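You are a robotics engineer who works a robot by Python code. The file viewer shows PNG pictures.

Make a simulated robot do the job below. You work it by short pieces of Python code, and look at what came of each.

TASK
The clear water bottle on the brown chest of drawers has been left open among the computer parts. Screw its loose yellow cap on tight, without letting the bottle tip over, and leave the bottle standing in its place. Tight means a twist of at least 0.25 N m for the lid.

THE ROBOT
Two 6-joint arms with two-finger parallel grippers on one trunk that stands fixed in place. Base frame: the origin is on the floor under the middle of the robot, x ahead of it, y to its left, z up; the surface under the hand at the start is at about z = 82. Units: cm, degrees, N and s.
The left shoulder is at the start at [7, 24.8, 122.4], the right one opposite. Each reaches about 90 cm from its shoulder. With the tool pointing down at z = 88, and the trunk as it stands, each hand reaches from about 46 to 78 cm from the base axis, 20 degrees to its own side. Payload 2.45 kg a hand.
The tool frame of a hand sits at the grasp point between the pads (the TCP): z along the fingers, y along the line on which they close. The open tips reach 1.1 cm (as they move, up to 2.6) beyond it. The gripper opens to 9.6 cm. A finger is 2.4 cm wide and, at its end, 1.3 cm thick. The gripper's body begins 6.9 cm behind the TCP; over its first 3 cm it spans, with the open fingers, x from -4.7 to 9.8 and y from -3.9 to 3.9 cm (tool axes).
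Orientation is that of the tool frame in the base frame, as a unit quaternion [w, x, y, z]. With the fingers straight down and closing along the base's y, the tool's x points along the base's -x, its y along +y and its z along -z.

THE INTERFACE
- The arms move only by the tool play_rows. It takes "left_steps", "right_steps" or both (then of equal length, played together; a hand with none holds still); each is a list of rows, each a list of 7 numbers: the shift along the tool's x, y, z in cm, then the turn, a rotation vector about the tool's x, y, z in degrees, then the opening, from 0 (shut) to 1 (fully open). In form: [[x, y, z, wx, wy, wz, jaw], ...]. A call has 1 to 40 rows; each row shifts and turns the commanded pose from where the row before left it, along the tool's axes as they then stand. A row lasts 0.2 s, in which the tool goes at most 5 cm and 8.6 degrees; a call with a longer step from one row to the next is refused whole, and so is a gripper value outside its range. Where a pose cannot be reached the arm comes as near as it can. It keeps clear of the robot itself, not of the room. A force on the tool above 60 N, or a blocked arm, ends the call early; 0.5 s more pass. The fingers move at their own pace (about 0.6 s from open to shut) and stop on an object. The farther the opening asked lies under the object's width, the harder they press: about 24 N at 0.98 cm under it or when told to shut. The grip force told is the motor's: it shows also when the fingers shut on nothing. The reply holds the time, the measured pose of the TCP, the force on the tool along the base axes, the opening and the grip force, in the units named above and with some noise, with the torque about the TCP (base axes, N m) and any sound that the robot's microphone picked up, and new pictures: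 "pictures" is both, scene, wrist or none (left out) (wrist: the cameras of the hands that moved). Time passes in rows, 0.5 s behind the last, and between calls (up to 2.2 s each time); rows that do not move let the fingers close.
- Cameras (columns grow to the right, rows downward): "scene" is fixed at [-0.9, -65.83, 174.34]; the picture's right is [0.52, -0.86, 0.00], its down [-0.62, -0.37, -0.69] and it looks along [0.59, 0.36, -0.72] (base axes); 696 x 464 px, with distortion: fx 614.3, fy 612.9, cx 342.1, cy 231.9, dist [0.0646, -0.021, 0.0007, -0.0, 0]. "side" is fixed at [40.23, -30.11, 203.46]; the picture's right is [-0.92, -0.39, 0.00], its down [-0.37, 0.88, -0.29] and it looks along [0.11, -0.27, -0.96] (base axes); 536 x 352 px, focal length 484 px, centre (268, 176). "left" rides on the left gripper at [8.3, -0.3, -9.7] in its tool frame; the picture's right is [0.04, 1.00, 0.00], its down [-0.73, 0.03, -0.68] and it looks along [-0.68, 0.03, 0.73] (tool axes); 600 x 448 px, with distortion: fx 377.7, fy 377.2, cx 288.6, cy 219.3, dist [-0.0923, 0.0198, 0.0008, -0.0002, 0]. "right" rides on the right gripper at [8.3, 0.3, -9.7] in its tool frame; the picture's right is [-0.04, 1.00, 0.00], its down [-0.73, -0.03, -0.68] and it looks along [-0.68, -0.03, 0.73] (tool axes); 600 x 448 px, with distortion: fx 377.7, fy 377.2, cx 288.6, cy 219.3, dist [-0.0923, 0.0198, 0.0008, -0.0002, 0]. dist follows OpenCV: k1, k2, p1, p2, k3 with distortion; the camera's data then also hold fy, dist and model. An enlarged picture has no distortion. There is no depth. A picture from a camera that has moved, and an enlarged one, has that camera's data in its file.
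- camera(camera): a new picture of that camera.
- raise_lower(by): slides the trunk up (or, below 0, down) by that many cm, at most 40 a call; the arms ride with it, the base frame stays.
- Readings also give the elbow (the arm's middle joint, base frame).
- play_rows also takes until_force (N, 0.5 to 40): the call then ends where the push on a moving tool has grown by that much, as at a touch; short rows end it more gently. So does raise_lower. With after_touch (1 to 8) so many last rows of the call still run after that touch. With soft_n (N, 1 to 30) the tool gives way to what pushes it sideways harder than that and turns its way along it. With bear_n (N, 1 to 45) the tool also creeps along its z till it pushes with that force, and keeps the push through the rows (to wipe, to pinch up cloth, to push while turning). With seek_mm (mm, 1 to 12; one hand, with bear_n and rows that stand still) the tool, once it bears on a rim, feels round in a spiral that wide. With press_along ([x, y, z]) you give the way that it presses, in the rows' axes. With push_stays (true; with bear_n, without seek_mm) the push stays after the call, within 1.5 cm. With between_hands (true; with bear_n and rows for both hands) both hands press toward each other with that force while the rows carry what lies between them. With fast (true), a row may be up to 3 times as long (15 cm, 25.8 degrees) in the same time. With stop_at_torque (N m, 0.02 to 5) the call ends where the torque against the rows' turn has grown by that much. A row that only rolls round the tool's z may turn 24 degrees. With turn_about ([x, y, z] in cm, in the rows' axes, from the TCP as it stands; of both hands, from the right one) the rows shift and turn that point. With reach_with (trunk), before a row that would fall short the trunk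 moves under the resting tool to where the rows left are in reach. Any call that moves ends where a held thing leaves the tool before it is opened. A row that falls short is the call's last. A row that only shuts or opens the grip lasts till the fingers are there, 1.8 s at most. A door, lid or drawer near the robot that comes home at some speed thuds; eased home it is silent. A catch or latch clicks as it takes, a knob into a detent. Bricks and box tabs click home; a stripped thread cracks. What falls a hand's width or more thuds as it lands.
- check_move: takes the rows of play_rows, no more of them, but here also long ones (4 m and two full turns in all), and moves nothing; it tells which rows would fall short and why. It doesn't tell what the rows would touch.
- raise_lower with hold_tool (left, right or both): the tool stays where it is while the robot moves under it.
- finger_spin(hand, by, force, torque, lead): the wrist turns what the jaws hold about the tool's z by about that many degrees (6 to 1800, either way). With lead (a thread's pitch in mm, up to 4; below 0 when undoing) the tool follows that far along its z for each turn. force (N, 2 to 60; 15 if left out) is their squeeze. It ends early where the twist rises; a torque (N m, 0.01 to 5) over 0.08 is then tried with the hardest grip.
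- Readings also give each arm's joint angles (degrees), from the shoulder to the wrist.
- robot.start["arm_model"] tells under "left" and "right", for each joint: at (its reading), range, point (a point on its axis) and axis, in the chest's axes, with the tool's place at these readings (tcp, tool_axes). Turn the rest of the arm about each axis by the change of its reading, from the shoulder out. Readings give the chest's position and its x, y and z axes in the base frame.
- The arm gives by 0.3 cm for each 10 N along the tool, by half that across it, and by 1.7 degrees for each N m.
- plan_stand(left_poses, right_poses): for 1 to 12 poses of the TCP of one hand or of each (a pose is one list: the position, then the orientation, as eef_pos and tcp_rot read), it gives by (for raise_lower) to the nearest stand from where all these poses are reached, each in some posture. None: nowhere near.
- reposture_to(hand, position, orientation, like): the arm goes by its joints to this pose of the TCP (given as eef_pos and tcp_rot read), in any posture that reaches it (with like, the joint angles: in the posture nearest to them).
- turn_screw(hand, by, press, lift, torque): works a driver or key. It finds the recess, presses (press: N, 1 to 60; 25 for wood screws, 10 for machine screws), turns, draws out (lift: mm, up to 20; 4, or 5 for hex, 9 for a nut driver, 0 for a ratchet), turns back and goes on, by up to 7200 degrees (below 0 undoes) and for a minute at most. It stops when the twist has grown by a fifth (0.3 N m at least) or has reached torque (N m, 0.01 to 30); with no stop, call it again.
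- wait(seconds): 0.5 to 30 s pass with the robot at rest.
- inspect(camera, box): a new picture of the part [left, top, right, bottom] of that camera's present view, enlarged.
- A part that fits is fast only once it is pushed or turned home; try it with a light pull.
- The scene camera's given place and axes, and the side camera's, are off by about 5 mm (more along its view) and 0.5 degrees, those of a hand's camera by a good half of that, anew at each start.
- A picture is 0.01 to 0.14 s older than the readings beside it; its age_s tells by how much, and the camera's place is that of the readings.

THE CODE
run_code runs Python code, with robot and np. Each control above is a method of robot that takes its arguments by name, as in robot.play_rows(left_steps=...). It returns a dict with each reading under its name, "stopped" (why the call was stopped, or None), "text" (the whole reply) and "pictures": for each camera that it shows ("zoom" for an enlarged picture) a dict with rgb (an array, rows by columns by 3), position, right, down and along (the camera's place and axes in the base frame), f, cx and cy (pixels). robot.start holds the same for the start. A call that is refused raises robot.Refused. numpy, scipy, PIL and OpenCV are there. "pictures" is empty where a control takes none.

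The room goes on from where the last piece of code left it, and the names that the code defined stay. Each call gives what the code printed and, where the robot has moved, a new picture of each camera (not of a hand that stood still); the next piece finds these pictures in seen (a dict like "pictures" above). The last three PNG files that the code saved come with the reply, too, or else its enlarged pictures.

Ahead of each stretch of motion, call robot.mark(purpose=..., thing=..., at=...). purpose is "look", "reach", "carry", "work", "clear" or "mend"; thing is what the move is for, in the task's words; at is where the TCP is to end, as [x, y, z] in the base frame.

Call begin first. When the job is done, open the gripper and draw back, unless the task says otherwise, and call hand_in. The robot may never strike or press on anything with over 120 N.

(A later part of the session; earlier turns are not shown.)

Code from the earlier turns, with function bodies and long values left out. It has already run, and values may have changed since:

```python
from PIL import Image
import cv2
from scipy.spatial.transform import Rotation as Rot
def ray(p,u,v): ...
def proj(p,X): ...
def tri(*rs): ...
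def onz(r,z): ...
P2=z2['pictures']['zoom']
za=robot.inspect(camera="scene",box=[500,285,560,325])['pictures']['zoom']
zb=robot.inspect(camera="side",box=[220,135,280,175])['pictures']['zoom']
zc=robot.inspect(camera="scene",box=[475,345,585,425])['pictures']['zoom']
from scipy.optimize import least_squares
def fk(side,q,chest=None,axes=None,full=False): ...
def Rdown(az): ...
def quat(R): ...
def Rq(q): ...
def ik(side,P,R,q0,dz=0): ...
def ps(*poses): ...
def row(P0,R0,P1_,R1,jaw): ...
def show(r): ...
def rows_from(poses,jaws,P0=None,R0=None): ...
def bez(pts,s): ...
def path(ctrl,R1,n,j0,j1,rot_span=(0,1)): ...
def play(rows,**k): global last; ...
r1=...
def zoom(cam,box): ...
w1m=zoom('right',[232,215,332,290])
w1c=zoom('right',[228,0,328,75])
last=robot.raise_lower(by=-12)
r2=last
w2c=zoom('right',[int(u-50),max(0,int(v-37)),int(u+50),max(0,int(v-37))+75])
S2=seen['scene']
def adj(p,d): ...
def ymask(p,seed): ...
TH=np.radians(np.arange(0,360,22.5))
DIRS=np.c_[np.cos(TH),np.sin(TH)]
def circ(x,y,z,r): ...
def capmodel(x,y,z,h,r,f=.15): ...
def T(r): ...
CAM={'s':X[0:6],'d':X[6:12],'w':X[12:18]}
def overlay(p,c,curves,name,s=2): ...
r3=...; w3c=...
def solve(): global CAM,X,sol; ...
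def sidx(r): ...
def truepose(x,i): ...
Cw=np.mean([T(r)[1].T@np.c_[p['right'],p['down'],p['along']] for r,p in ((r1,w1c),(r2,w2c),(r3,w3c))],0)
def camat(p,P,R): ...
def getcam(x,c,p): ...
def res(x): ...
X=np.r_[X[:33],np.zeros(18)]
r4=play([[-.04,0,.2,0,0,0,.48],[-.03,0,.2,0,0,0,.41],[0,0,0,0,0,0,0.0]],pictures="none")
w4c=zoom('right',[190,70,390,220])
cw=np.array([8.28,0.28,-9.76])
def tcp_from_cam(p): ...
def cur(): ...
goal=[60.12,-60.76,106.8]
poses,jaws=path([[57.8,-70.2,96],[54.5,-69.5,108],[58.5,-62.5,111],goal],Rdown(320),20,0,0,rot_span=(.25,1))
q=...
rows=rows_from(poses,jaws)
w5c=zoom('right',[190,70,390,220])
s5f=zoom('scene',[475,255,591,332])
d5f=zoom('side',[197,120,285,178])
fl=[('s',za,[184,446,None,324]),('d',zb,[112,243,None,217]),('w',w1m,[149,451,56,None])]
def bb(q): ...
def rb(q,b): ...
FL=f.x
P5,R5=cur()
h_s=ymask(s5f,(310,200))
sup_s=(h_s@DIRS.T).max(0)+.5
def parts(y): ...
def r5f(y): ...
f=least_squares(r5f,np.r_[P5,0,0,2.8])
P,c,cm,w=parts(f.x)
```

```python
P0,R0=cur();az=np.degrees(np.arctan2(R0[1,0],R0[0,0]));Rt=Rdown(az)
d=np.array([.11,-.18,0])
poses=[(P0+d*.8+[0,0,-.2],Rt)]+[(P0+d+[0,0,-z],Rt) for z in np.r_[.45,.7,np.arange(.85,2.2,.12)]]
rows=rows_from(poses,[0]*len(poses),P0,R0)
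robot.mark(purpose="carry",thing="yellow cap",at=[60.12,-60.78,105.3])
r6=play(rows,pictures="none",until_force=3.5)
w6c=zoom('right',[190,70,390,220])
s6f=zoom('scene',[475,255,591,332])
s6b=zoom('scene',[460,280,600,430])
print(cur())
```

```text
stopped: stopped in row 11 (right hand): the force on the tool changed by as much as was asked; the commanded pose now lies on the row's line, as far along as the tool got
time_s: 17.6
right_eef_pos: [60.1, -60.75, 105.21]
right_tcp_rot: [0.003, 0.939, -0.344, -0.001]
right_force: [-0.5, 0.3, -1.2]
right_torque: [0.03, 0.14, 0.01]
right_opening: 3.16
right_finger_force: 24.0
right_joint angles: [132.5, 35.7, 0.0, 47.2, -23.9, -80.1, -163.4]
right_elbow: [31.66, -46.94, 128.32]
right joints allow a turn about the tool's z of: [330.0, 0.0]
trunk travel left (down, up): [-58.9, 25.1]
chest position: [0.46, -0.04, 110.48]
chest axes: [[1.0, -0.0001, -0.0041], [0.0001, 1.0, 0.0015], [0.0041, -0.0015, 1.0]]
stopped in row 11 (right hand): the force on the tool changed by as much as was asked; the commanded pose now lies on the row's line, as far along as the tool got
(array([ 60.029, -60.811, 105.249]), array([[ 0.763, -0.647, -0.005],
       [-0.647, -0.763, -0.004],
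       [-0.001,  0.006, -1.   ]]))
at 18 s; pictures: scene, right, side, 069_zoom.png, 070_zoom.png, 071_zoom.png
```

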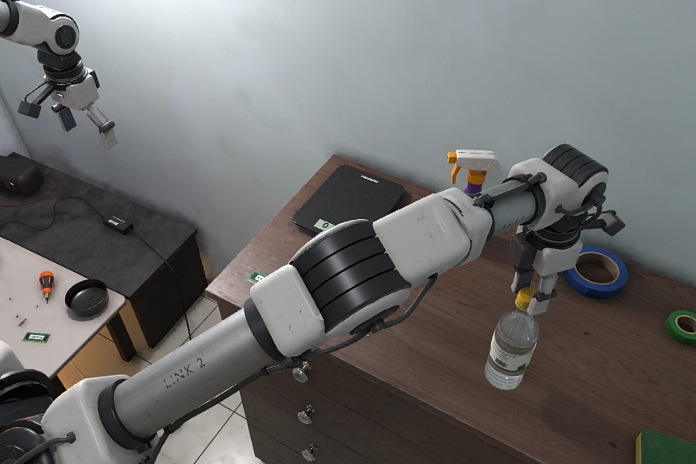

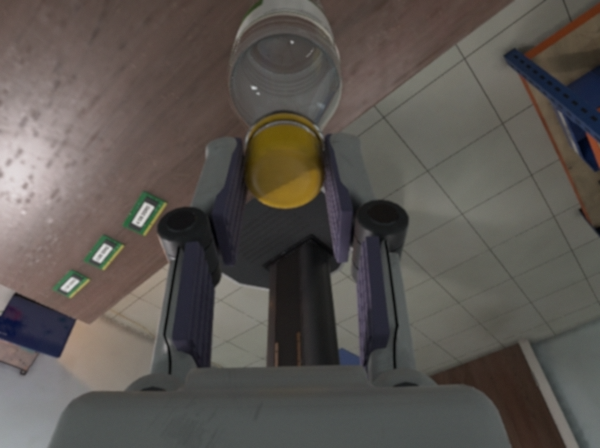

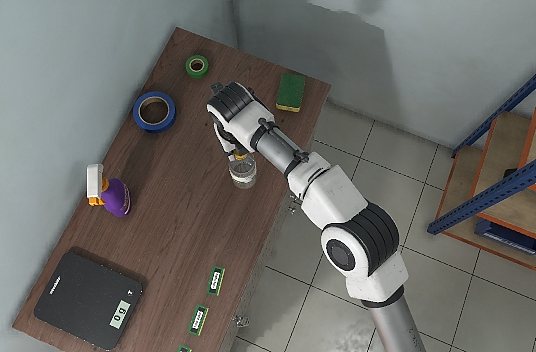

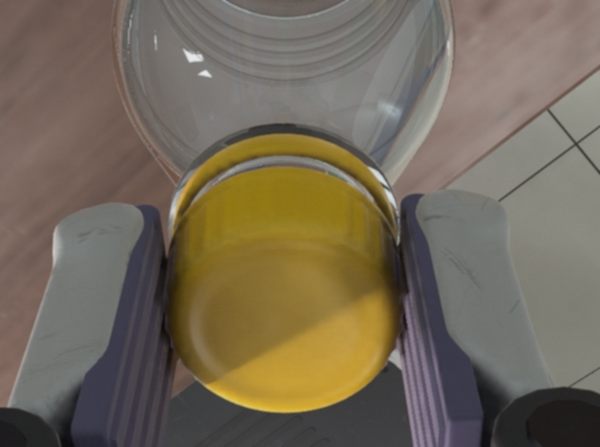

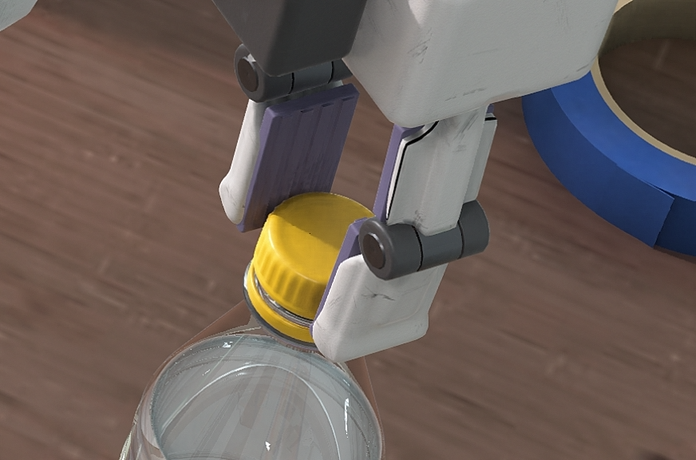

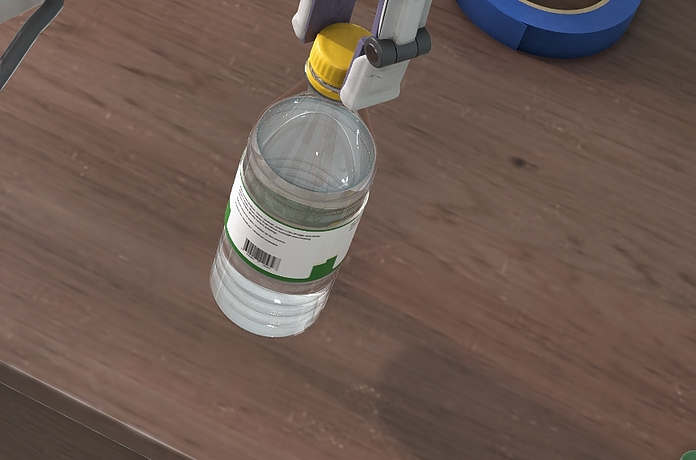

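```python
s6c=zoom('scene',[475,345,585,425]);d6=zoom('side',[210,125,300,200])
def shift(a,b,box,m=25):
    l,t,r,bt=box;A_=cv2.cvtColor(a['rgb'],cv2.COLOR_RGB2GRAY);B_=cv2.cvtColor(b['rgb'],cv2.COLOR_RGB2GRAY)
    s=cv2.matchTemplate(B_[max(0,t-m):bt+m,max(0,l-m):r+m],A_[t:bt,l:r],cv2.TM_CCOEFF_NORMED);_,v,_,loc=cv2.minMaxLoc(s)
    return loc[0]+max(0,l-m)-l,loc[1]+max(0,t-m)-t,round(v,2)
print('barcode',shift(zc,s6c,(150,65,230,135)),'cross',shift(zc,s6c,(275,95,340,150)),'bottom',shift(zc,s6c,(100,200,280,265)),'table',shift(zc,s6c,(320,330,410,400)))
print('side label',shift(P2,d6,(160,240,265,280)),'side knob',shift(P2,d6,(465,175,520,235)))
Image.fromarray(np.vstack([np.hstack([zc['rgb'][:,:536],s6c['rgb'][:,:536]]),np.hstack([P2['rgb'],d6['rgb']])])).save('a.png')
for v in np.eye(3)*.1:
    Y=np.array([57,-60,89.]);print(v,proj(zc,Y+v)-proj(zc,Y),proj(P2,Y+v)-proj(P2,Y))
```

```text
barcode (-3, 4, 0.97) cross (-2, 4, 0.96) bottom (-3, 4, 0.98) table (0, 0, 0.85)
side label (3, 1, 0.86) side knob (-13, -18, 0.14)
[0.1 0.  0. ] [[ 1.318 -2.696]] [[-1.743 -0.71 ]]
[0.  0.1 0. ] [[-3.424 -1.621]] [[-0.757  1.678]]
[0.  0.  0.1] [[ 0.661 -1.943]] [[-0.058 -0.543]]
at 18 s; pictures: a.png
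```

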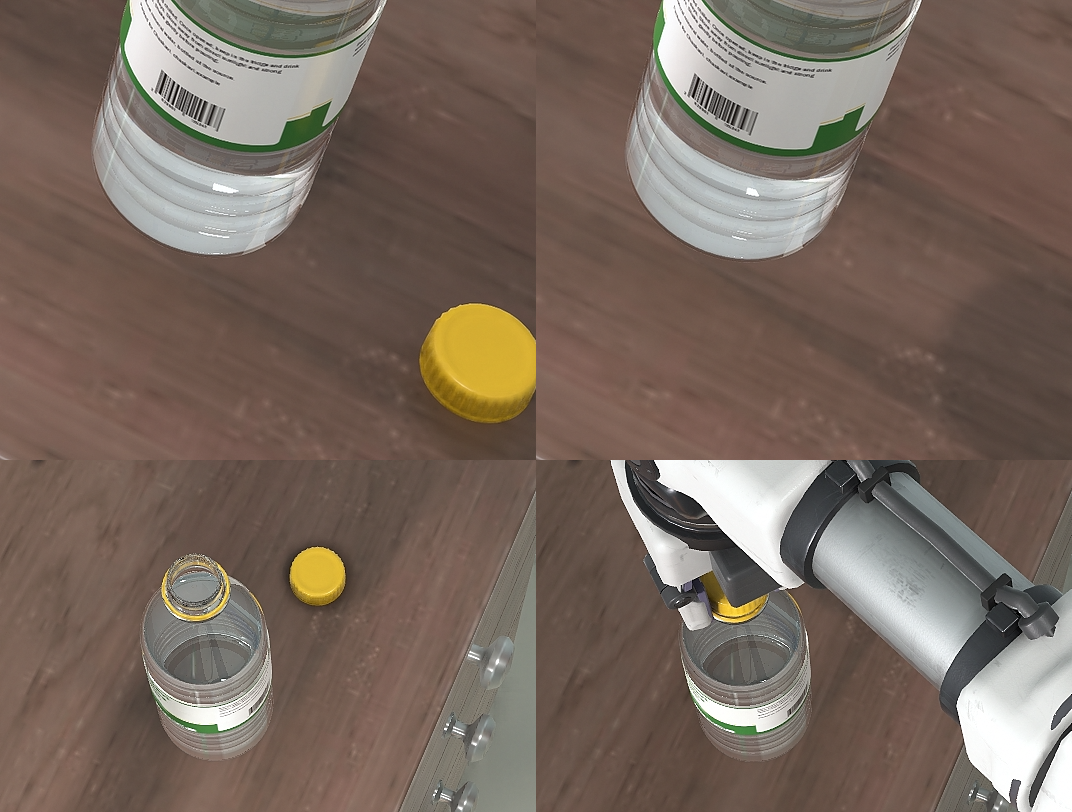

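```python
robot.mark(purpose="work",thing="yellow cap",at=[60.05,-60.78,104.95])
rows=[[0,0,0,0,0,0,0]]+[[0,0,0,0,0,a,0] for a in [4,10]+[16]*10+[10]]
r7=play(rows,pictures="none",bear_n=10,stop_at_torque=.12)
w7c=zoom('right',[190,70,390,220])
s7f=zoom('scene',[475,255,591,332])
s7c=zoom('scene',[475,345,585,425])
print(cur());print('barcode',shift(zc,s7c,(150,65,230,135)),'bottom',shift(zc,s7c,(100,200,280,265)))
```

```text
stopped: None
time_s: 20.9
right_eef_pos: [60.15, -60.68, 105.03]
right_tcp_rot: [0.002, 0.375, 0.927, 0.001]
right_force: [0.3, -1.4, 8.0]
right_torque: [0.23, -0.17, 0.01]
right_opening: 3.16
right_finger_force: 23.7
right_joint angles: [132.1, 35.9, 0.0, 47.0, -23.4, -79.8, 20.1]
right_elbow: [31.77, -46.71, 128.77]
right joints allow a turn about the tool's z of: [150.0, -190.0]
trunk travel left (down, up): [-58.9, 25.1]
chest position: [0.41, -0.24, 110.45]
chest axes: [[1.0, 0.0, -0.0034], [0.0, 1.0, 0.0006], [0.0034, -0.0006, 1.0]]
(array([ 60.173, -60.754, 105.118]), array([[-0.719,  0.695,  0.004],
       [ 0.696,  0.719, -0.   ],
       [-0.003,  0.003, -1.   ]]))
barcode (-6, 2, 0.87) bottom (-3, 4, 0.97)
at 21 s; pictures: scene, right, side, 077_zoom.png, 078_zoom.png, 079_zoom.png
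```

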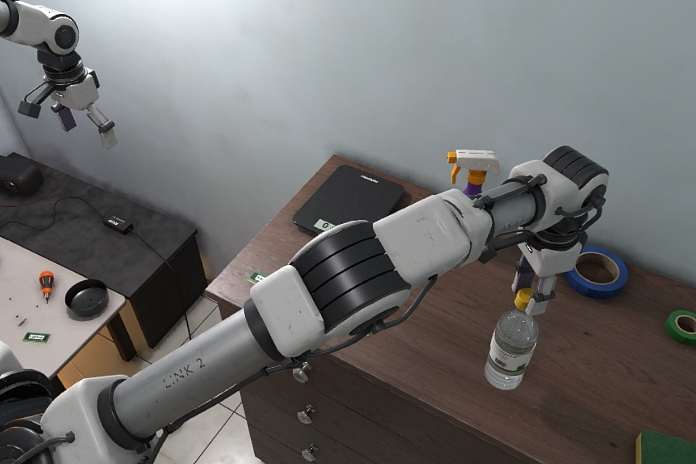

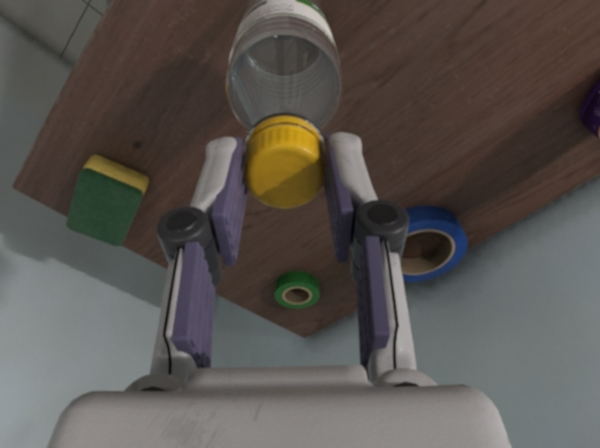

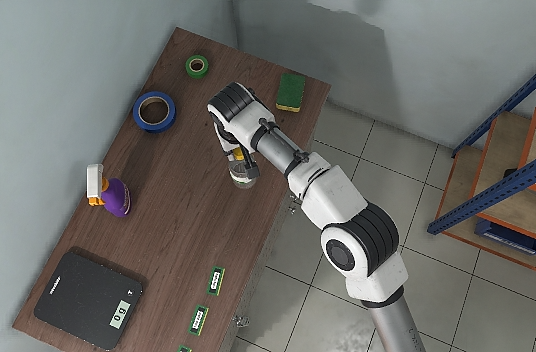

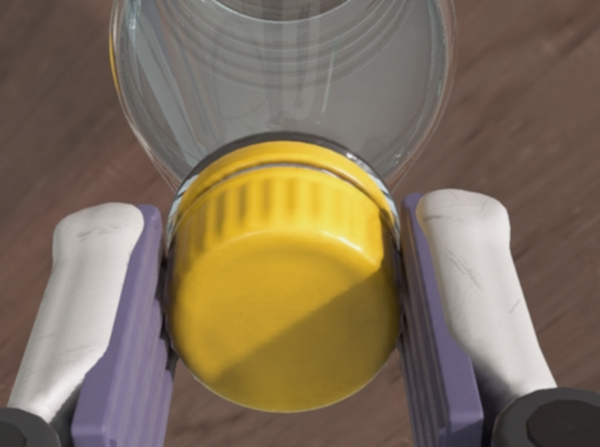

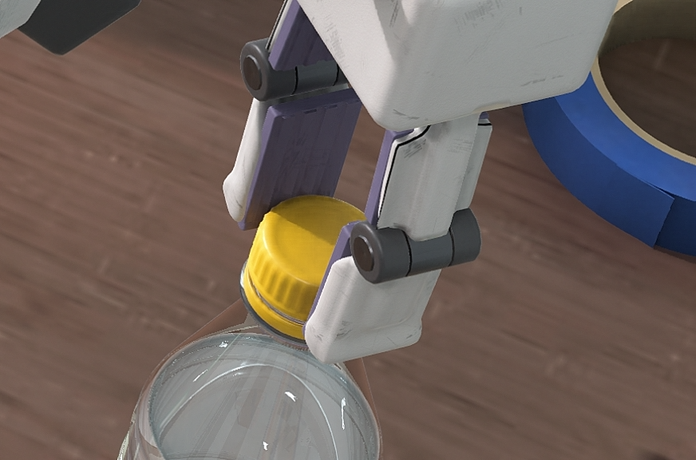

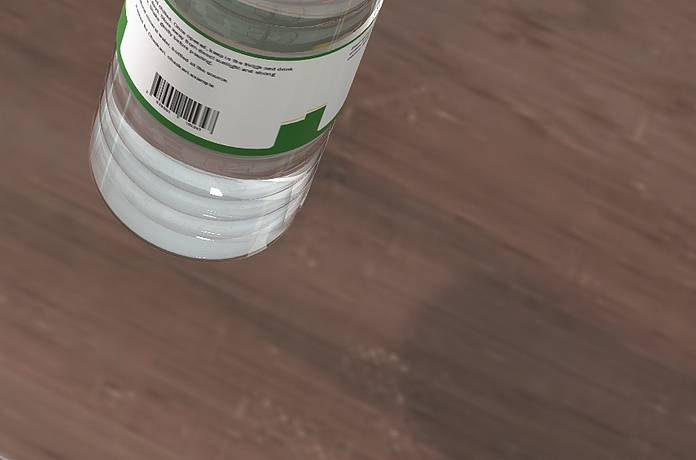

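```python
robot.mark(purpose="work",thing="yellow cap",at=[60.1,-60.75,104.9])
rows=[[0,0,0,0,0,a,0] for a in [2,3,4]+[5.5]*25]
r8=play(rows,pictures="none",bear_n=26,stop_at_torque=.34)
w8c=zoom('right',[190,70,390,220])
s8f=zoom('scene',[475,255,591,332])
s8c=zoom('scene',[475,345,585,425])
print(cur());print('barcode',shift(zc,s8c,(150,65,230,135)),'bottom',shift(zc,s8c,(100,200,280,265)))
```

```text
stopped: None
time_s: 28.6
right_eef_pos: [59.97, -60.45, 104.86]
right_tcp_rot: [0.005, 0.996, -0.089, 0.004]
right_force: [-0.2, -0.3, 23.6]
right_torque: [0.03, -0.04, 0.26]
right_opening: 3.16
right_finger_force: 23.7
right_joint angles: [132.2, 35.9, 0.0, 48.0, -23.9, -78.6, 166.8]
right_elbow: [31.12, -46.82, 128.5]
right joints allow a turn about the tool's z of: [0.0, -340.0]
trunk travel left (down, up): [-58.9, 25.1]
chest position: [0.15, 0.17, 110.39]
chest axes: [[1.0, 0.0, -0.0014], [0.0, 1.0, -0.0012], [0.0014, 0.0012, 1.0]]
(array([ 59.963, -60.584, 104.847]), array([[ 0.984, -0.18 ,  0.006],
       [-0.18 , -0.984, -0.009],
       [ 0.007,  0.008, -1.   ]]))
barcode (-20, -6, 0.47) bottom (-11, -1, 0.98)
at 29 s; pictures: scene, right, side, 083_zoom.png, 084_zoom.png, 085_zoom.png
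```

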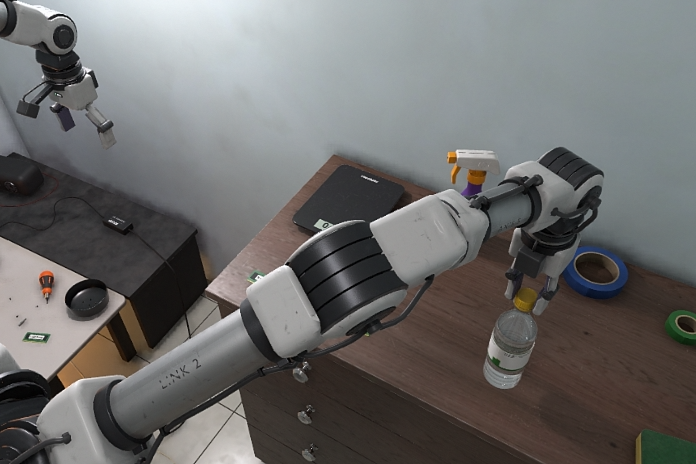

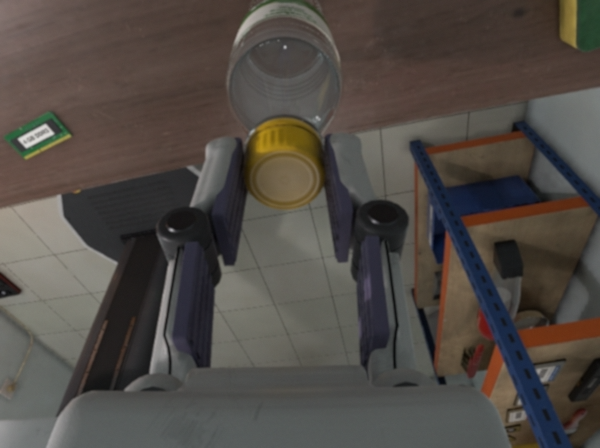

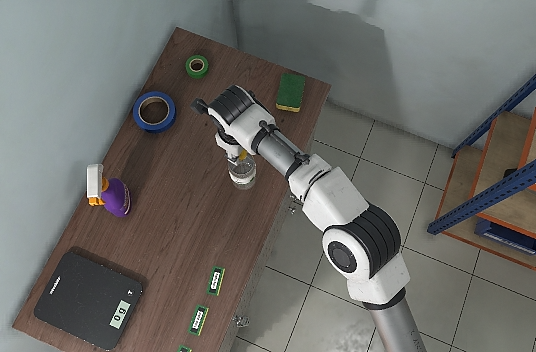

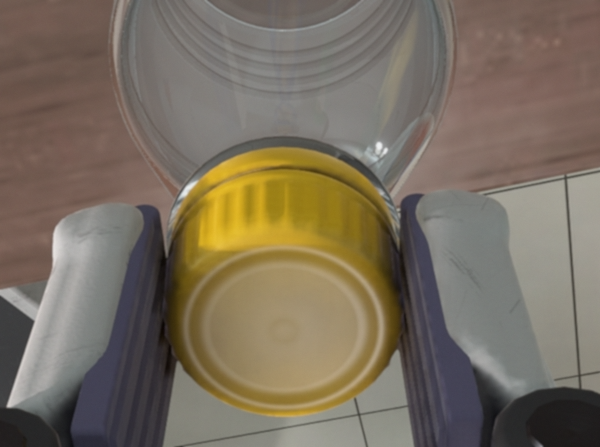

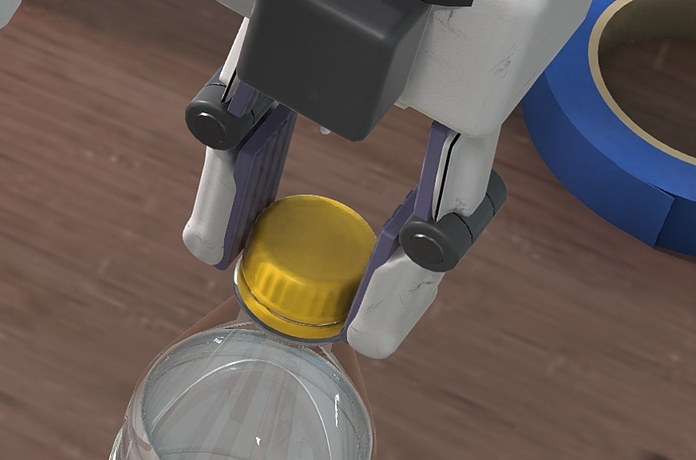

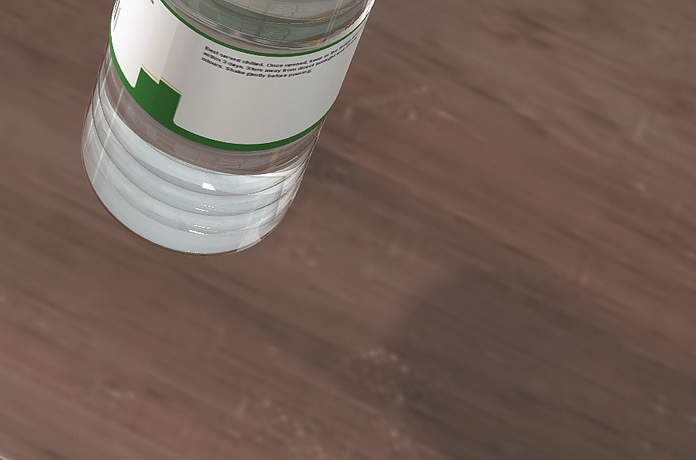

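```python
def cylaz(p,uv,c,r=3.25):
    o,d=ray(adj(p,CAM['s']),*uv);o2=o[:2]-c;a=d[:2]@d[:2];b=o2@d[:2];t=(-b-np.sqrt(b*b-a*(o2@o2-r*r)))/a;Y=o+t*d
    return np.degrees(np.arctan2(Y[1]-c[1],Y[0]-c[0]))%360,Y[2]
print(cylaz(zc,(286,122),np.array([60.1,-60.76])),cylaz(s8c,(141,66),np.array([59.97,-60.52])))
```

```text
(np.float64(219.63144335250792), np.float64(89.67844352153709)) (np.float64(147.1155517504206), np.float64(89.70009438377726))
at 29 s; pictures: none, as the robot has not moved
```

```python
robot.mark(purpose="mend",thing="water bottle",at=[59.97,-60.55,104.9])
rows=[[0,0,0,0,0,a,0] for a in [0,-.5,-.5,-1,-4,-9,-14,-16,-16,-13,-8,-3]]
r9=play(rows,pictures="none",bear_n=1.5)
w9c=zoom('right',[190,70,390,220])
s9f=zoom('scene',[475,255,591,332])
s9c=zoom('scene',[475,345,585,425])
print(cur());print('bottom',shift(zc,s9c,(100,200,280,265)))
```

```text
stopped: None
time_s: 31.3
right_eef_pos: [60.12, -60.78, 104.89]
right_tcp_rot: [0.005, 0.798, 0.603, 0.0]
right_force: [1.1, -1.3, 0.3]
right_torque: [-0.09, -0.12, -0.03]
right_opening: 3.16
right_finger_force: 24.1
right_joint angles: [132.8, 36.0, 0.0, 48.4, -24.1, -78.7, 82.4]
right_elbow: [31.06, -47.0, 128.85]
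right joints allow a turn about the tool's z of: [90.0, -250.0]
trunk travel left (down, up): [-58.9, 25.1]
chest position: [0.53, -0.12, 110.28]
chest axes: [[1.0, -0.0001, -0.0041], [0.0001, 1.0, 0.0015], [0.0041, -0.0015, 1.0]]
(array([ 60.197, -60.838, 104.896]), array([[ 0.273,  0.962,  0.007],
       [ 0.962, -0.273, -0.009],
       [-0.007,  0.009, -1.   ]]))
bottom (-1, 1, 0.98)
at 31 s; pictures: scene, right, side, 089_zoom.png, 090_zoom.png, 091_zoom.png
```

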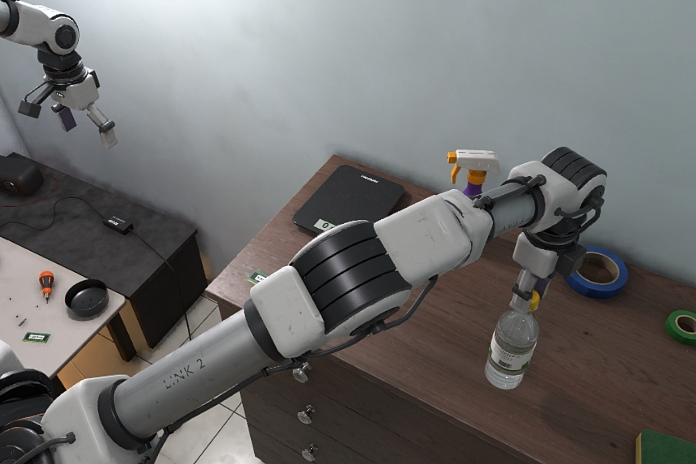

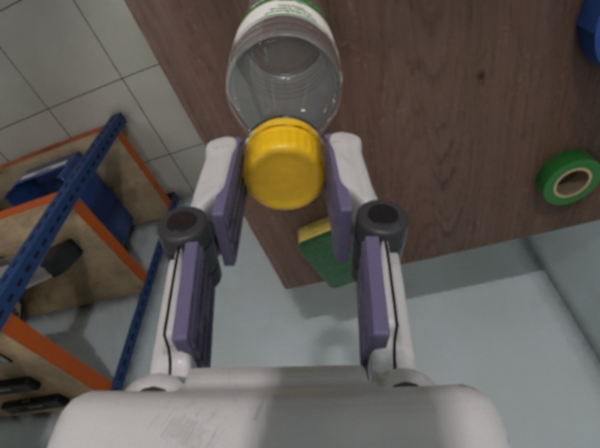

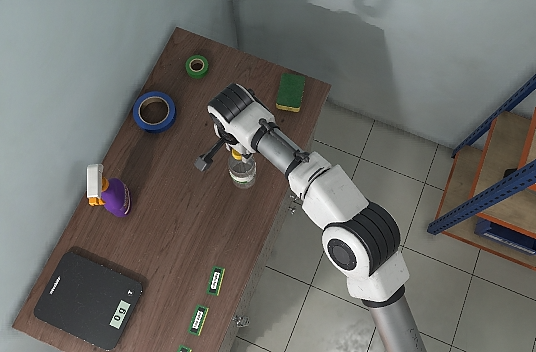

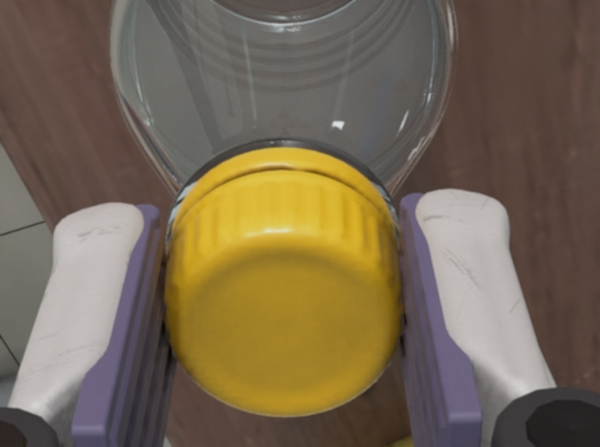

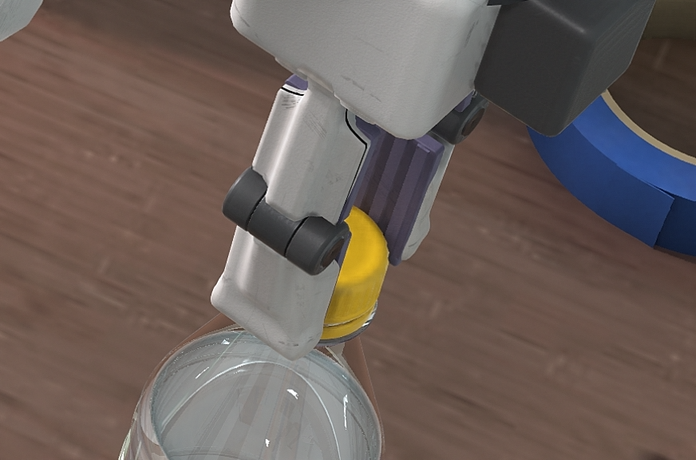

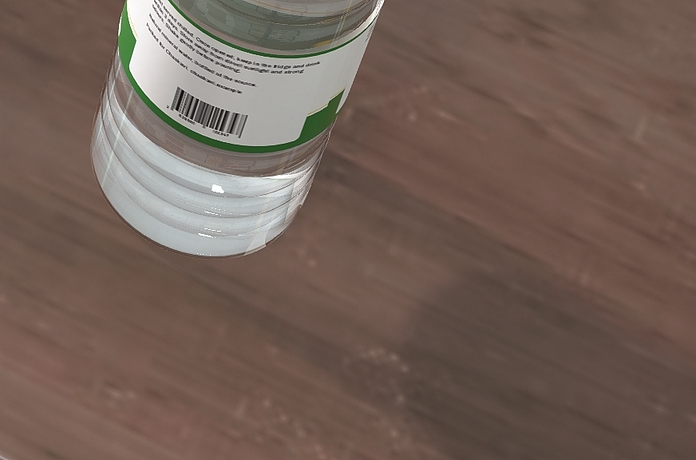

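```python
robot.mark(purpose="work",thing="yellow cap",at=[60.1,-60.7,104.85])
rows=[[0,0,0,0,0,a,0] for a in [0,0,0,1.5]+[3]*8]
r10=play(rows,pictures="none",bear_n=37,stop_at_torque=.42)
w10c=zoom('right',[190,70,390,220])
s10f=zoom('scene',[475,255,591,332])
s10c=zoom('scene',[475,345,585,425])
print(cur());print('bottom',shift(zc,s10c,(100,200,280,265)))
```

```text
stopped: None
time_s: 34.1
right_eef_pos: [59.95, -60.39, 103.75]
right_tcp_rot: [0.006, 0.908, 0.419, 0.001]
right_force: [-1.2, -1.7, 31.5]
right_torque: [-0.02, 0.11, 0.22]
right_opening: 3.02
right_finger_force: 23.7
right_joint angles: [131.6, 36.2, 0.0, 49.1, -24.0, -77.0, 107.1]
right_elbow: [31.46, -46.95, 128.03]
right joints allow a turn about the tool's z of: [60.0, -280.0]
trunk travel left (down, up): [-58.9, 25.1]
chest position: [0.12, 0.16, 110.45]
chest axes: [[1.0, 0.0001, -0.0002], [-0.0001, 1.0, -0.002], [0.0002, 0.002, 1.0]]
(array([ 60.001, -60.471, 103.837]), array([[ 0.649,  0.761,  0.006],
       [ 0.761, -0.649, -0.011],
       [-0.004,  0.012, -1.   ]]))
bottom (-14, 6, 0.98)
at 34 s; pictures: scene, right, left, side, 095_zoom.png, 096_zoom.png, 097_zoom.png
```

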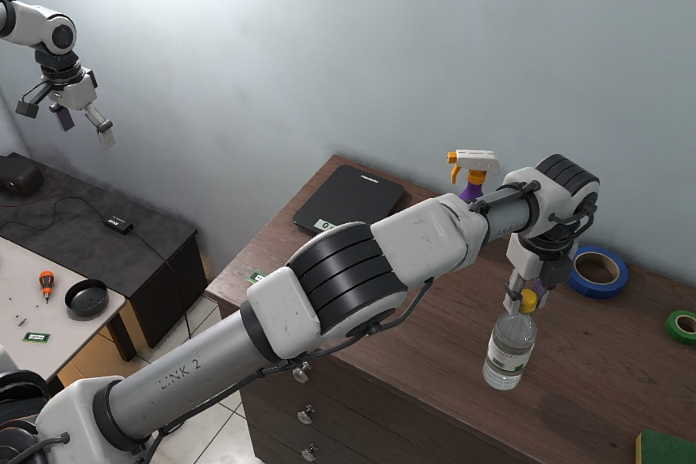

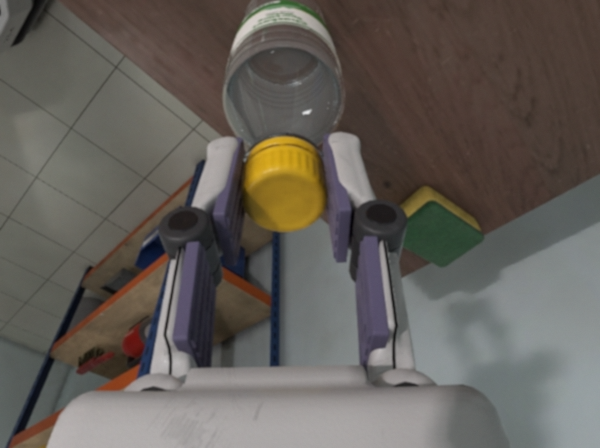

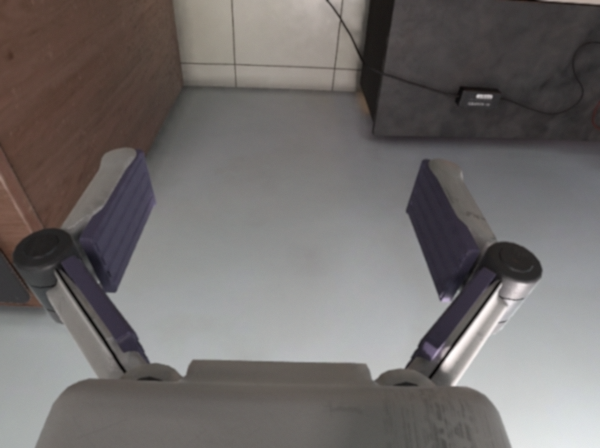

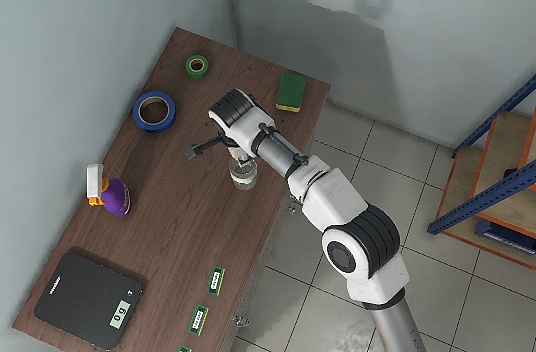

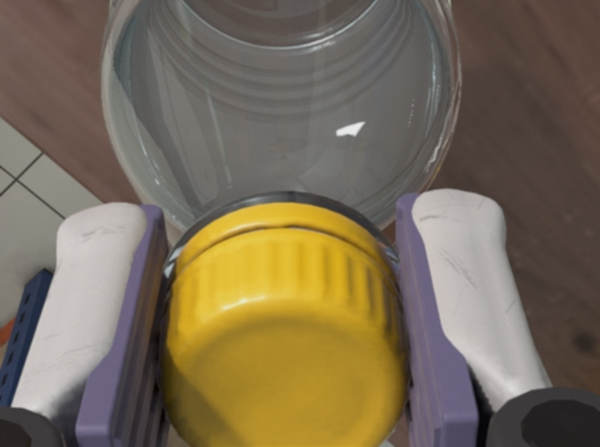

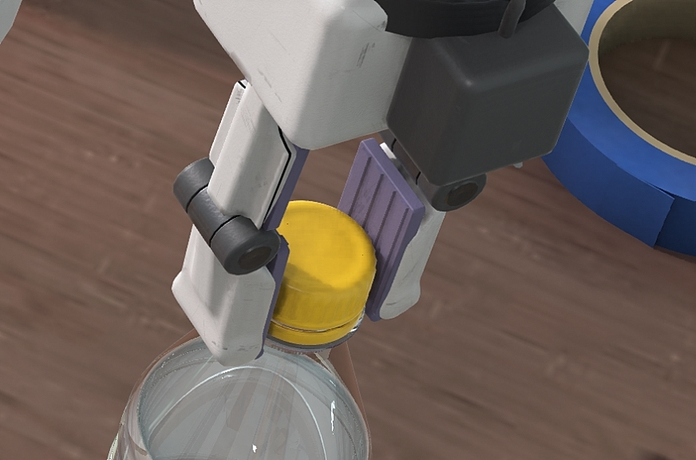

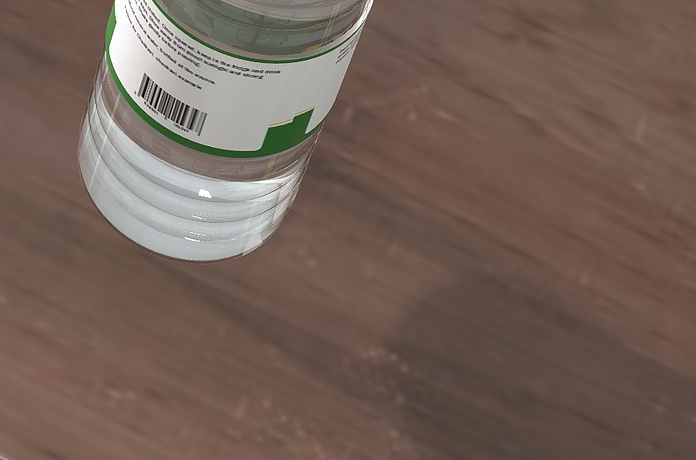

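```python
I=np.eye(3)
def capfit(p,b):
    w=adj(camat(p,np.zeros(3),Rdown(180)),CAM['w'])
    f=least_squares(lambda y:np.r_[rb(proj(w,capmodel(*y,X[27],X[28])),b),(y[0]-.02)/.03],[0,0,-2.9]);return w,f.x,f.fun
def unwrap(w,c,r,zs,azs):
    AZ,Z=np.meshgrid(np.radians(azs),zs);Y=np.c_[c[0]+r*np.cos(AZ.ravel()),c[1]+r*np.sin(AZ.ravel()),c[2]+Z.ravel()]
    q=proj(w,Y).astype(np.float32);return cv2.remap(w['rgb'],q[:,0].reshape(AZ.shape),q[:,1].reshape(AZ.shape),cv2.INTER_CUBIC)
azs=np.arange(130,230,.1);ims=[]
for n,p,b in (('7',w7c,[165,403,167,412]),('8',w8c,[165,403,170,416]),('9',w9c,[164,403,170,416]),('10',w10c,[159,410,227,None])):
    w,c,e=capfit(p,b);im=unwrap(w,c,1.56,np.linspace(1.1,-.4,120),azs);ims.append(im)
    g=im[25:60,:,:2].astype(float).mean((0,2));g-=cv2.GaussianBlur(g[None],(0,0),70)[0];g*=np.hanning(len(g))
    Ns=np.arange(20,45,.25);F=np.array([np.sum(g*np.exp(-1j*N*np.radians(azs-180))) for N in Ns]);k=np.argmax(abs(F))
    print(n,c,e.round(1),'N',Ns[k],'phase deg',-np.degrees(np.angle(F[k]))/Ns[k])
Image.fromarray(np.vstack(ims)).save('a.png')
azs=np.arange(120,260,.1);ims=[]
J=np.array([[1.318,-3.424],[-2.696,-1.621]])*10*.96
for p,s in ((zc,(0,0)),(s7c,(-3,4)),(s8c,(-11,-1)),(s9c,(-1,1)),(s10c,(-14,6))):
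    c=np.r_[X[29:31]+np.linalg.solve(J,s),0];ims.append(unwrap(adj(p,CAM['s']),c,3.25,np.linspace(93,88,150),azs));print(c)
Image.fromarray(np.vstack(ims)).save('b.png')
for im in ims[1:]:
    s=cv2.matchTemplate(im,ims[0][70:140,930:1100],cv2.TM_CCOEFF_NORMED);_,v,_,loc=cv2.minMaxLoc(s);print((loc[0]-930)*.1,v)
for r in (r6,r7,r8,r9,r10):
    R=T(r)[1];print(np.degrees(np.arctan2(R[1,0],R[0,0])))
```

```text
7 [ 0.074  0.02  -3.091] [-1.5  1.4 -0.9  0.3  1.8] N 31.5 phase deg 0.04351321986008189
8 [ 0.08   0.02  -3.018] [-1.9  1.9 -0.7  0.1  2. ] N 31.25 phase deg -3.2030472436068456
9 [ 0.073  0.014 -3.006] [-1.5  1.5 -0.8  0.2  1.8] N 28.5 phase deg -1.120346417169219
10 [ 0.137  0.031 -1.739] [-3.6  3.5 -1.2  3.9] N 31.5 phase deg -3.3764172609042022
[ 60.102 -60.756   0.   ]
[ 59.932 -60.73    0.   ]
[ 59.97  -60.472   0.   ]
[ 60.055 -60.743   0.   ]
[ 59.705 -60.482   0.   ]
-1.4000000000000001 0.9923173785209656
-71.5 0.9898666739463806
11.100000000000001 0.9887012839317322
-1.9000000000000001 0.9941292405128479
-40.240297903022395
135.95002388659327
-10.210136349208007
74.15086326179772
49.54119817667809
at 34 s; pictures: a.png, b.png
```

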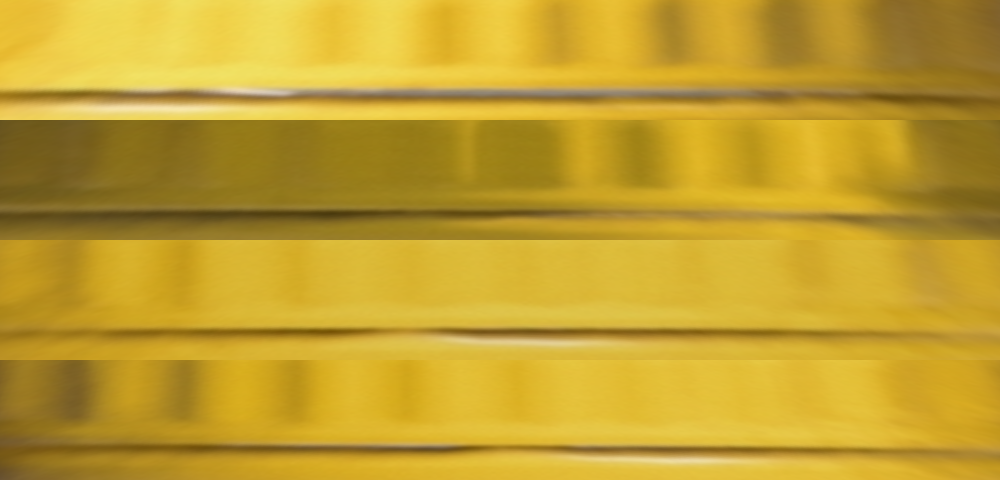

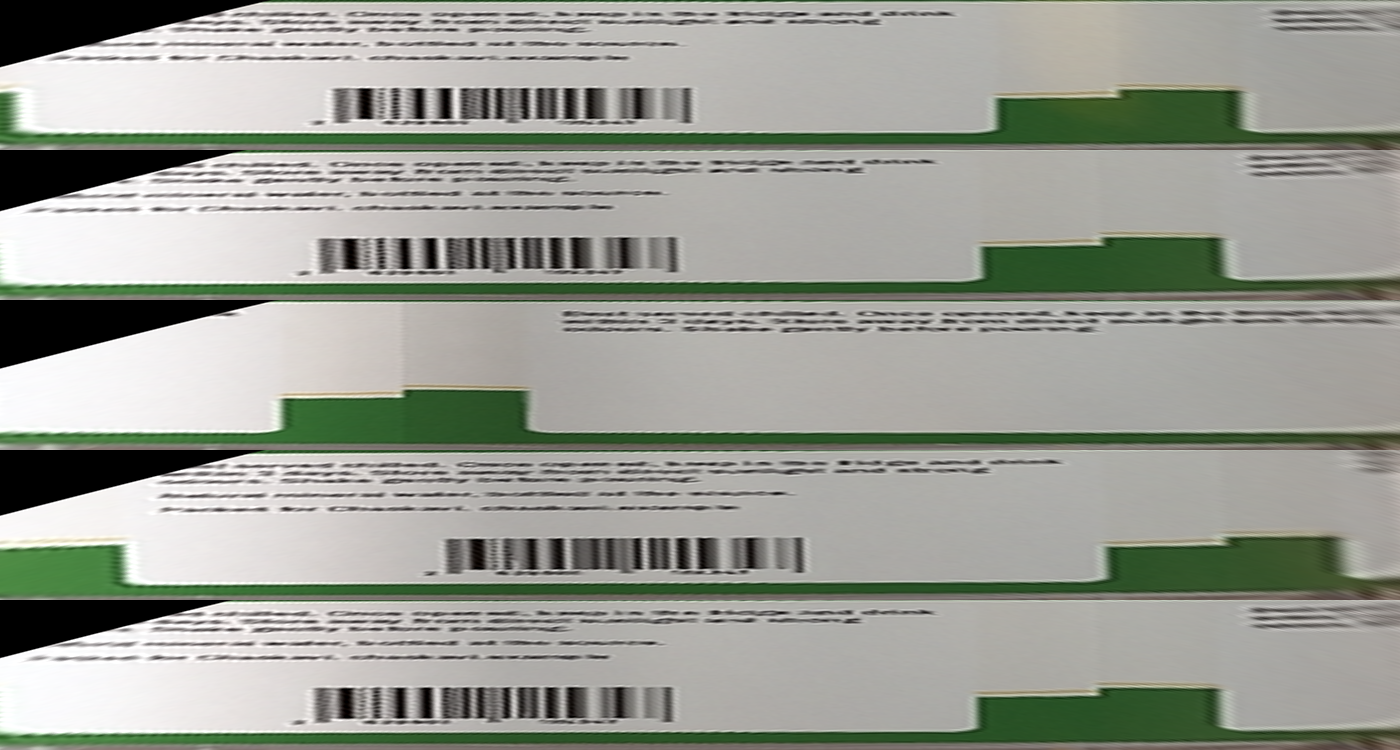

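```python
def Rside(az,pitch):
    a=np.radians(az);p=np.radians(pitch)
    z=np.array([np.cos(a)*np.cos(p),np.sin(a)*np.cos(p),-np.sin(p)]);y=np.array([-np.sin(a),np.cos(a),0]);return np.c_[np.cross(y,z),y,z]
print(last['left_eef_pos'],last['left_joint angles'])
for x,y in ((62,-10),(66,-10),(66,-12),(70,-12),(70,-14)):
    print(x,y,'right',ik('right',np.array([x,y,111.]),Rdown(110),[130,-10,0,50,0,-80,70],-12))
    for az,pt in ((-60,0),(-75,0),(-90,0),(-75,15)):
        q,e=ik('left',np.array([x,y,98.]),Rside(az,pt),[110,-15,0,60,70,-60,-70],-12)
        q2,e2=ik('left',np.array([x,y,98.]),Rside(az,pt),[110,-15,0,60,-70,60,70],-12)
        q3,e3=ik('left',np.array([x,y,98.]),Rside(az,pt)@Rot.from_euler('z',180,degrees=True).as_matrix(),[110,-15,0,60,-70,-60,-70],-12)
        print('  ',az,pt,q.round(0),round(e,2),q2.round(0),round(e2,2),'| flipped',q3.round(0),round(e3,2))
Sa=adj(S2,CAM['s'])
for n,uv in (('corner front',(206,291)),('corner back',(335,154)),('scale',(292,218)),('scale',(355,250)),('scale',(405,188)),('scale',(343,165))): print(n,onz(ray(Sa,*uv),82.5))
```

```text
[56.13, 25.07, 102.91] [147.6, 0.0, 0.0, 95.8, 0.0, -51.8, 0.0]
62 -10 right (array([142.386, -16.391,   0.   ,  67.155,  13.414, -74.48 ,  76.522]), np.float64(1.0426037267444183e-13))
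   -60 0 [ 120.  -23.    0.   96.  137.  -83. -157.] 2.4 [120. -23.   0.  96. -43.  83.  23.] 2.4 | flipped [ 120.  -23.    0.   96.  -43.   83. -157.] 2.4
   -75 0 [ 118.  -21.    0.   90.  125.  -83. -153.] 0.0 [118. -21.   0.  90. -55.  83.  27.] 0.0 | flipped [ 118.  -21.    0.   90.  -55.   83. -153.] 0.0
   -90 0 [ 113.  -17.    0.   76.  107.  -86. -144.] 0.0 [113. -17.   0.  76. -73.  86.  36.] 0.0 | flipped [ 113.  -17.    0.   76.  -73.   86. -144.] 0.0
   -75 15 [ 125.  -23.    0.   91.  117.  -70. -145.] 0.0 [125. -23.   0.  91. -63.  70.  35.] 0.0 | flipped [ 125.  -23.    0.   91.  -63.   70. -145.] 0.0
66 -10 right (array([134.241, -14.557,   0.   ,  52.545,  10.231, -80.898,  78.898]), np.float64(2.1711351398773236e-11))
   -60 0 [ 118.  -23.    0.   89.  138.  -77. -155.] 0.87 [118. -23.   0.  89. -42.  77.  25.] 0.87 | flipped [ 118.  -23.    0.   89.  -42.   77. -155.] 0.87
   -75 0 [ 114.  -19.    0.   79.  121.  -78. -148.] 0.0 [114. -19.   0.  79. -59.  78.  32.] 0.0 | flipped [ 114.  -19.    0.   79.  -59.   78. -148.] 0.0
   -90 0 [ 107.  -15.    0.   63.  104.  -83. -136.] 0.0 [107. -15.   0.  63. -76.  83.  44.] 0.0 | flipped [ 107.  -15.    0.   63.  -76.   83. -136.] 0.0
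   -75 15 [ 120.  -20.    0.   81.  112.  -66. -140.] 0.0 [120. -20.   0.  81. -68.  66.  40.] 0.0 | flipped [ 120.  -20.    0.   81.  -68.   66. -140.] 0.0
66 -12 right (array([134.965, -12.732,   0.   ,  54.509,   9.104, -79.861,  77.462]), np.float64(3.0364238308559867e-14))
   -60 0 [ 116.  -23.    0.   85.  136.  -76. -153.] 2.11 [116. -23.   0.  85. -44.  76.  27.] 2.11 | flipped [ 116.  -23.    0.   85.  -44.   76. -153.] 2.11
   -75 0 [ 114.  -21.    0.   78.  123.  -77. -147.] 0.0 [114. -21.   0.  78. -57.  77.  33.] 0.0 | flipped [ 114.  -21.    0.   78.  -57.   77. -147.] 0.0
   -90 0 [ 107.  -17.    0.   61.  105.  -82. -135.] 0.0 [107. -17.   0.  61. -75.  82.  45.] 0.0 | flipped [ 107.  -17.    0.   61.  -75.   82. -135.] 0.0
   -75 15 [ 120.  -22.    0.   79.  113.  -65. -138.] 0.0 [120. -22.   0.  79. -67.  65.  42.] 0.0 | flipped [ 120.  -22.    0.   79.  -67.   65. -138.] 0.0
70 -12 right (array([123.767, -11.3  ,   0.   ,  32.761,   6.256, -90.478,  79.478]), np.float64(8.15572604331817e-14))
   -60 0 [ 114.  -23.    0.   77.  138.  -69. -150.] 0.47 [114. -23.   0.  77. -42.  69.  30.] 0.47 | flipped [ 114.  -23.    0.   77.  -42.   69. -150.] 0.47
   -75 0 [ 109.  -18.    0.   65.  118.  -73. -140.] 0.0 [108. -18.   0.  65. -62.  73.  40.] 0.0 | flipped [ 108.  -18.    0.   65.  -62.   73. -140.] 0.0
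   -90 0 [  99.  -15.    0.   43.  100.  -79. -125.] 0.0 [ 99. -15.   0.  43. -80.  79.  55.] 0.0 | flipped [  99.  -15.    0.   43.  -80.   79. -125.] 0.0
   -75 15 [ 115.  -20.    0.   67.  107.  -61. -131.] 0.0 [115. -20.   0.  67. -73.  61.  49.] 0.0 | flipped [ 115.  -20.    0.   67.  -73.   61. -131.] 0.0
70 -14 right (array([124.989,  -9.629,   0.   ,  35.607,   5.508, -88.997,  77.81 ]), np.float64(7.584451427845609e-11))
   -60 0 [ 112.  -23.    0.   73.  135.  -68. -148.] 1.64 [112. -23.   0.  73. -45.  68.  32.] 1.64 | flipped [ 112.  -23.    0.   73.  -45.   68. -148.] 1.64
   -75 0 [ 108.  -20.    0.   63.  120.  -71. -140.] 0.0 [108. -20.   0.  63. -60.  71.  40.] 0.0 | flipped [ 108.  -20.    0.   63.  -60.   71. -140.] 0.0
   -90 0 [  98.  -17.    0.   40.  101.  -77. -124.] 0.0 [ 98. -17.   0.  40. -79.  77.  56.] 0.0 | flipped [  98.  -17.    0.   40.  -79.   77. -124.] 0.0
   -75 15 [ 114.  -21.    0.   65.  108.  -60. -130.] 0.0 [114. -21.   0.  65. -72.  60.  50.] 0.0 | flipped [ 114.  -21.    0.   65.  -72.   60. -130.] 0.0
corner front [47.932 -6.139 82.5  ]
corner back [95.492 -5.912 82.5  ]
scale [72.53  -9.166 82.5  ]
scale [ 71.395 -25.268  82.5  ]
scale [ 93.189 -25.548  82.5  ]
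scale [92.999 -9.595 82.5  ]
at 34 s; pictures: none, as the robot has not moved
```

```python
robot.mark(purpose="mend",thing="yellow cap",at=[59.9,-60.7,104.9])
r11=play([[0,0,0,0,0,0,0]]*4,pictures="none",bear_n=1)
s11f=zoom('scene',[475,255,591,332])
s11c=zoom('scene',[475,345,585,425])
print(cur());s=shift(zc,s11c,(100,200,280,265));print('bottom',s,X[29:31]+np.linalg.solve(J,s[:2]))
```

```text
stopped: None
time_s: 35.1
right_eef_pos: [60.09, -60.6, 103.79]
right_tcp_rot: [0.001, 0.91, 0.415, 0.0]
right_force: [-0.1, 2.6, 2.3]
right_mean force: [-0.98, 0.79, 11.73]
right_torque: [0.19, 0.08, 0.03]
right_opening: 3.02
right_finger_force: 23.2
right_joint angles: [131.9, 36.2, 0.0, 48.7, -23.8, -78.1, 107.7]
right_elbow: [31.69, -47.17, 128.34]
right joints allow a turn about the tool's z of: [60.0, -280.0]
trunk travel left (down, up): [-58.9, 25.1]
chest position: [0.33, -0.02, 110.29]
chest axes: [[1.0, 0.0001, -0.0038], [-0.0001, 1.0, 0.0011], [0.0038, -0.0011, 1.0]]
(array([ 60.073, -60.802, 103.894]), array([[ 0.658,  0.753, -0.001],
       [ 0.753, -0.658, -0.002],
       [-0.002,  0.001, -1.   ]]))
bottom (-13, 5, 0.97) [ 59.752 -60.495]
at 35 s; pictures: scene, left, side, 101_zoom.png, 102_zoom.png
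```

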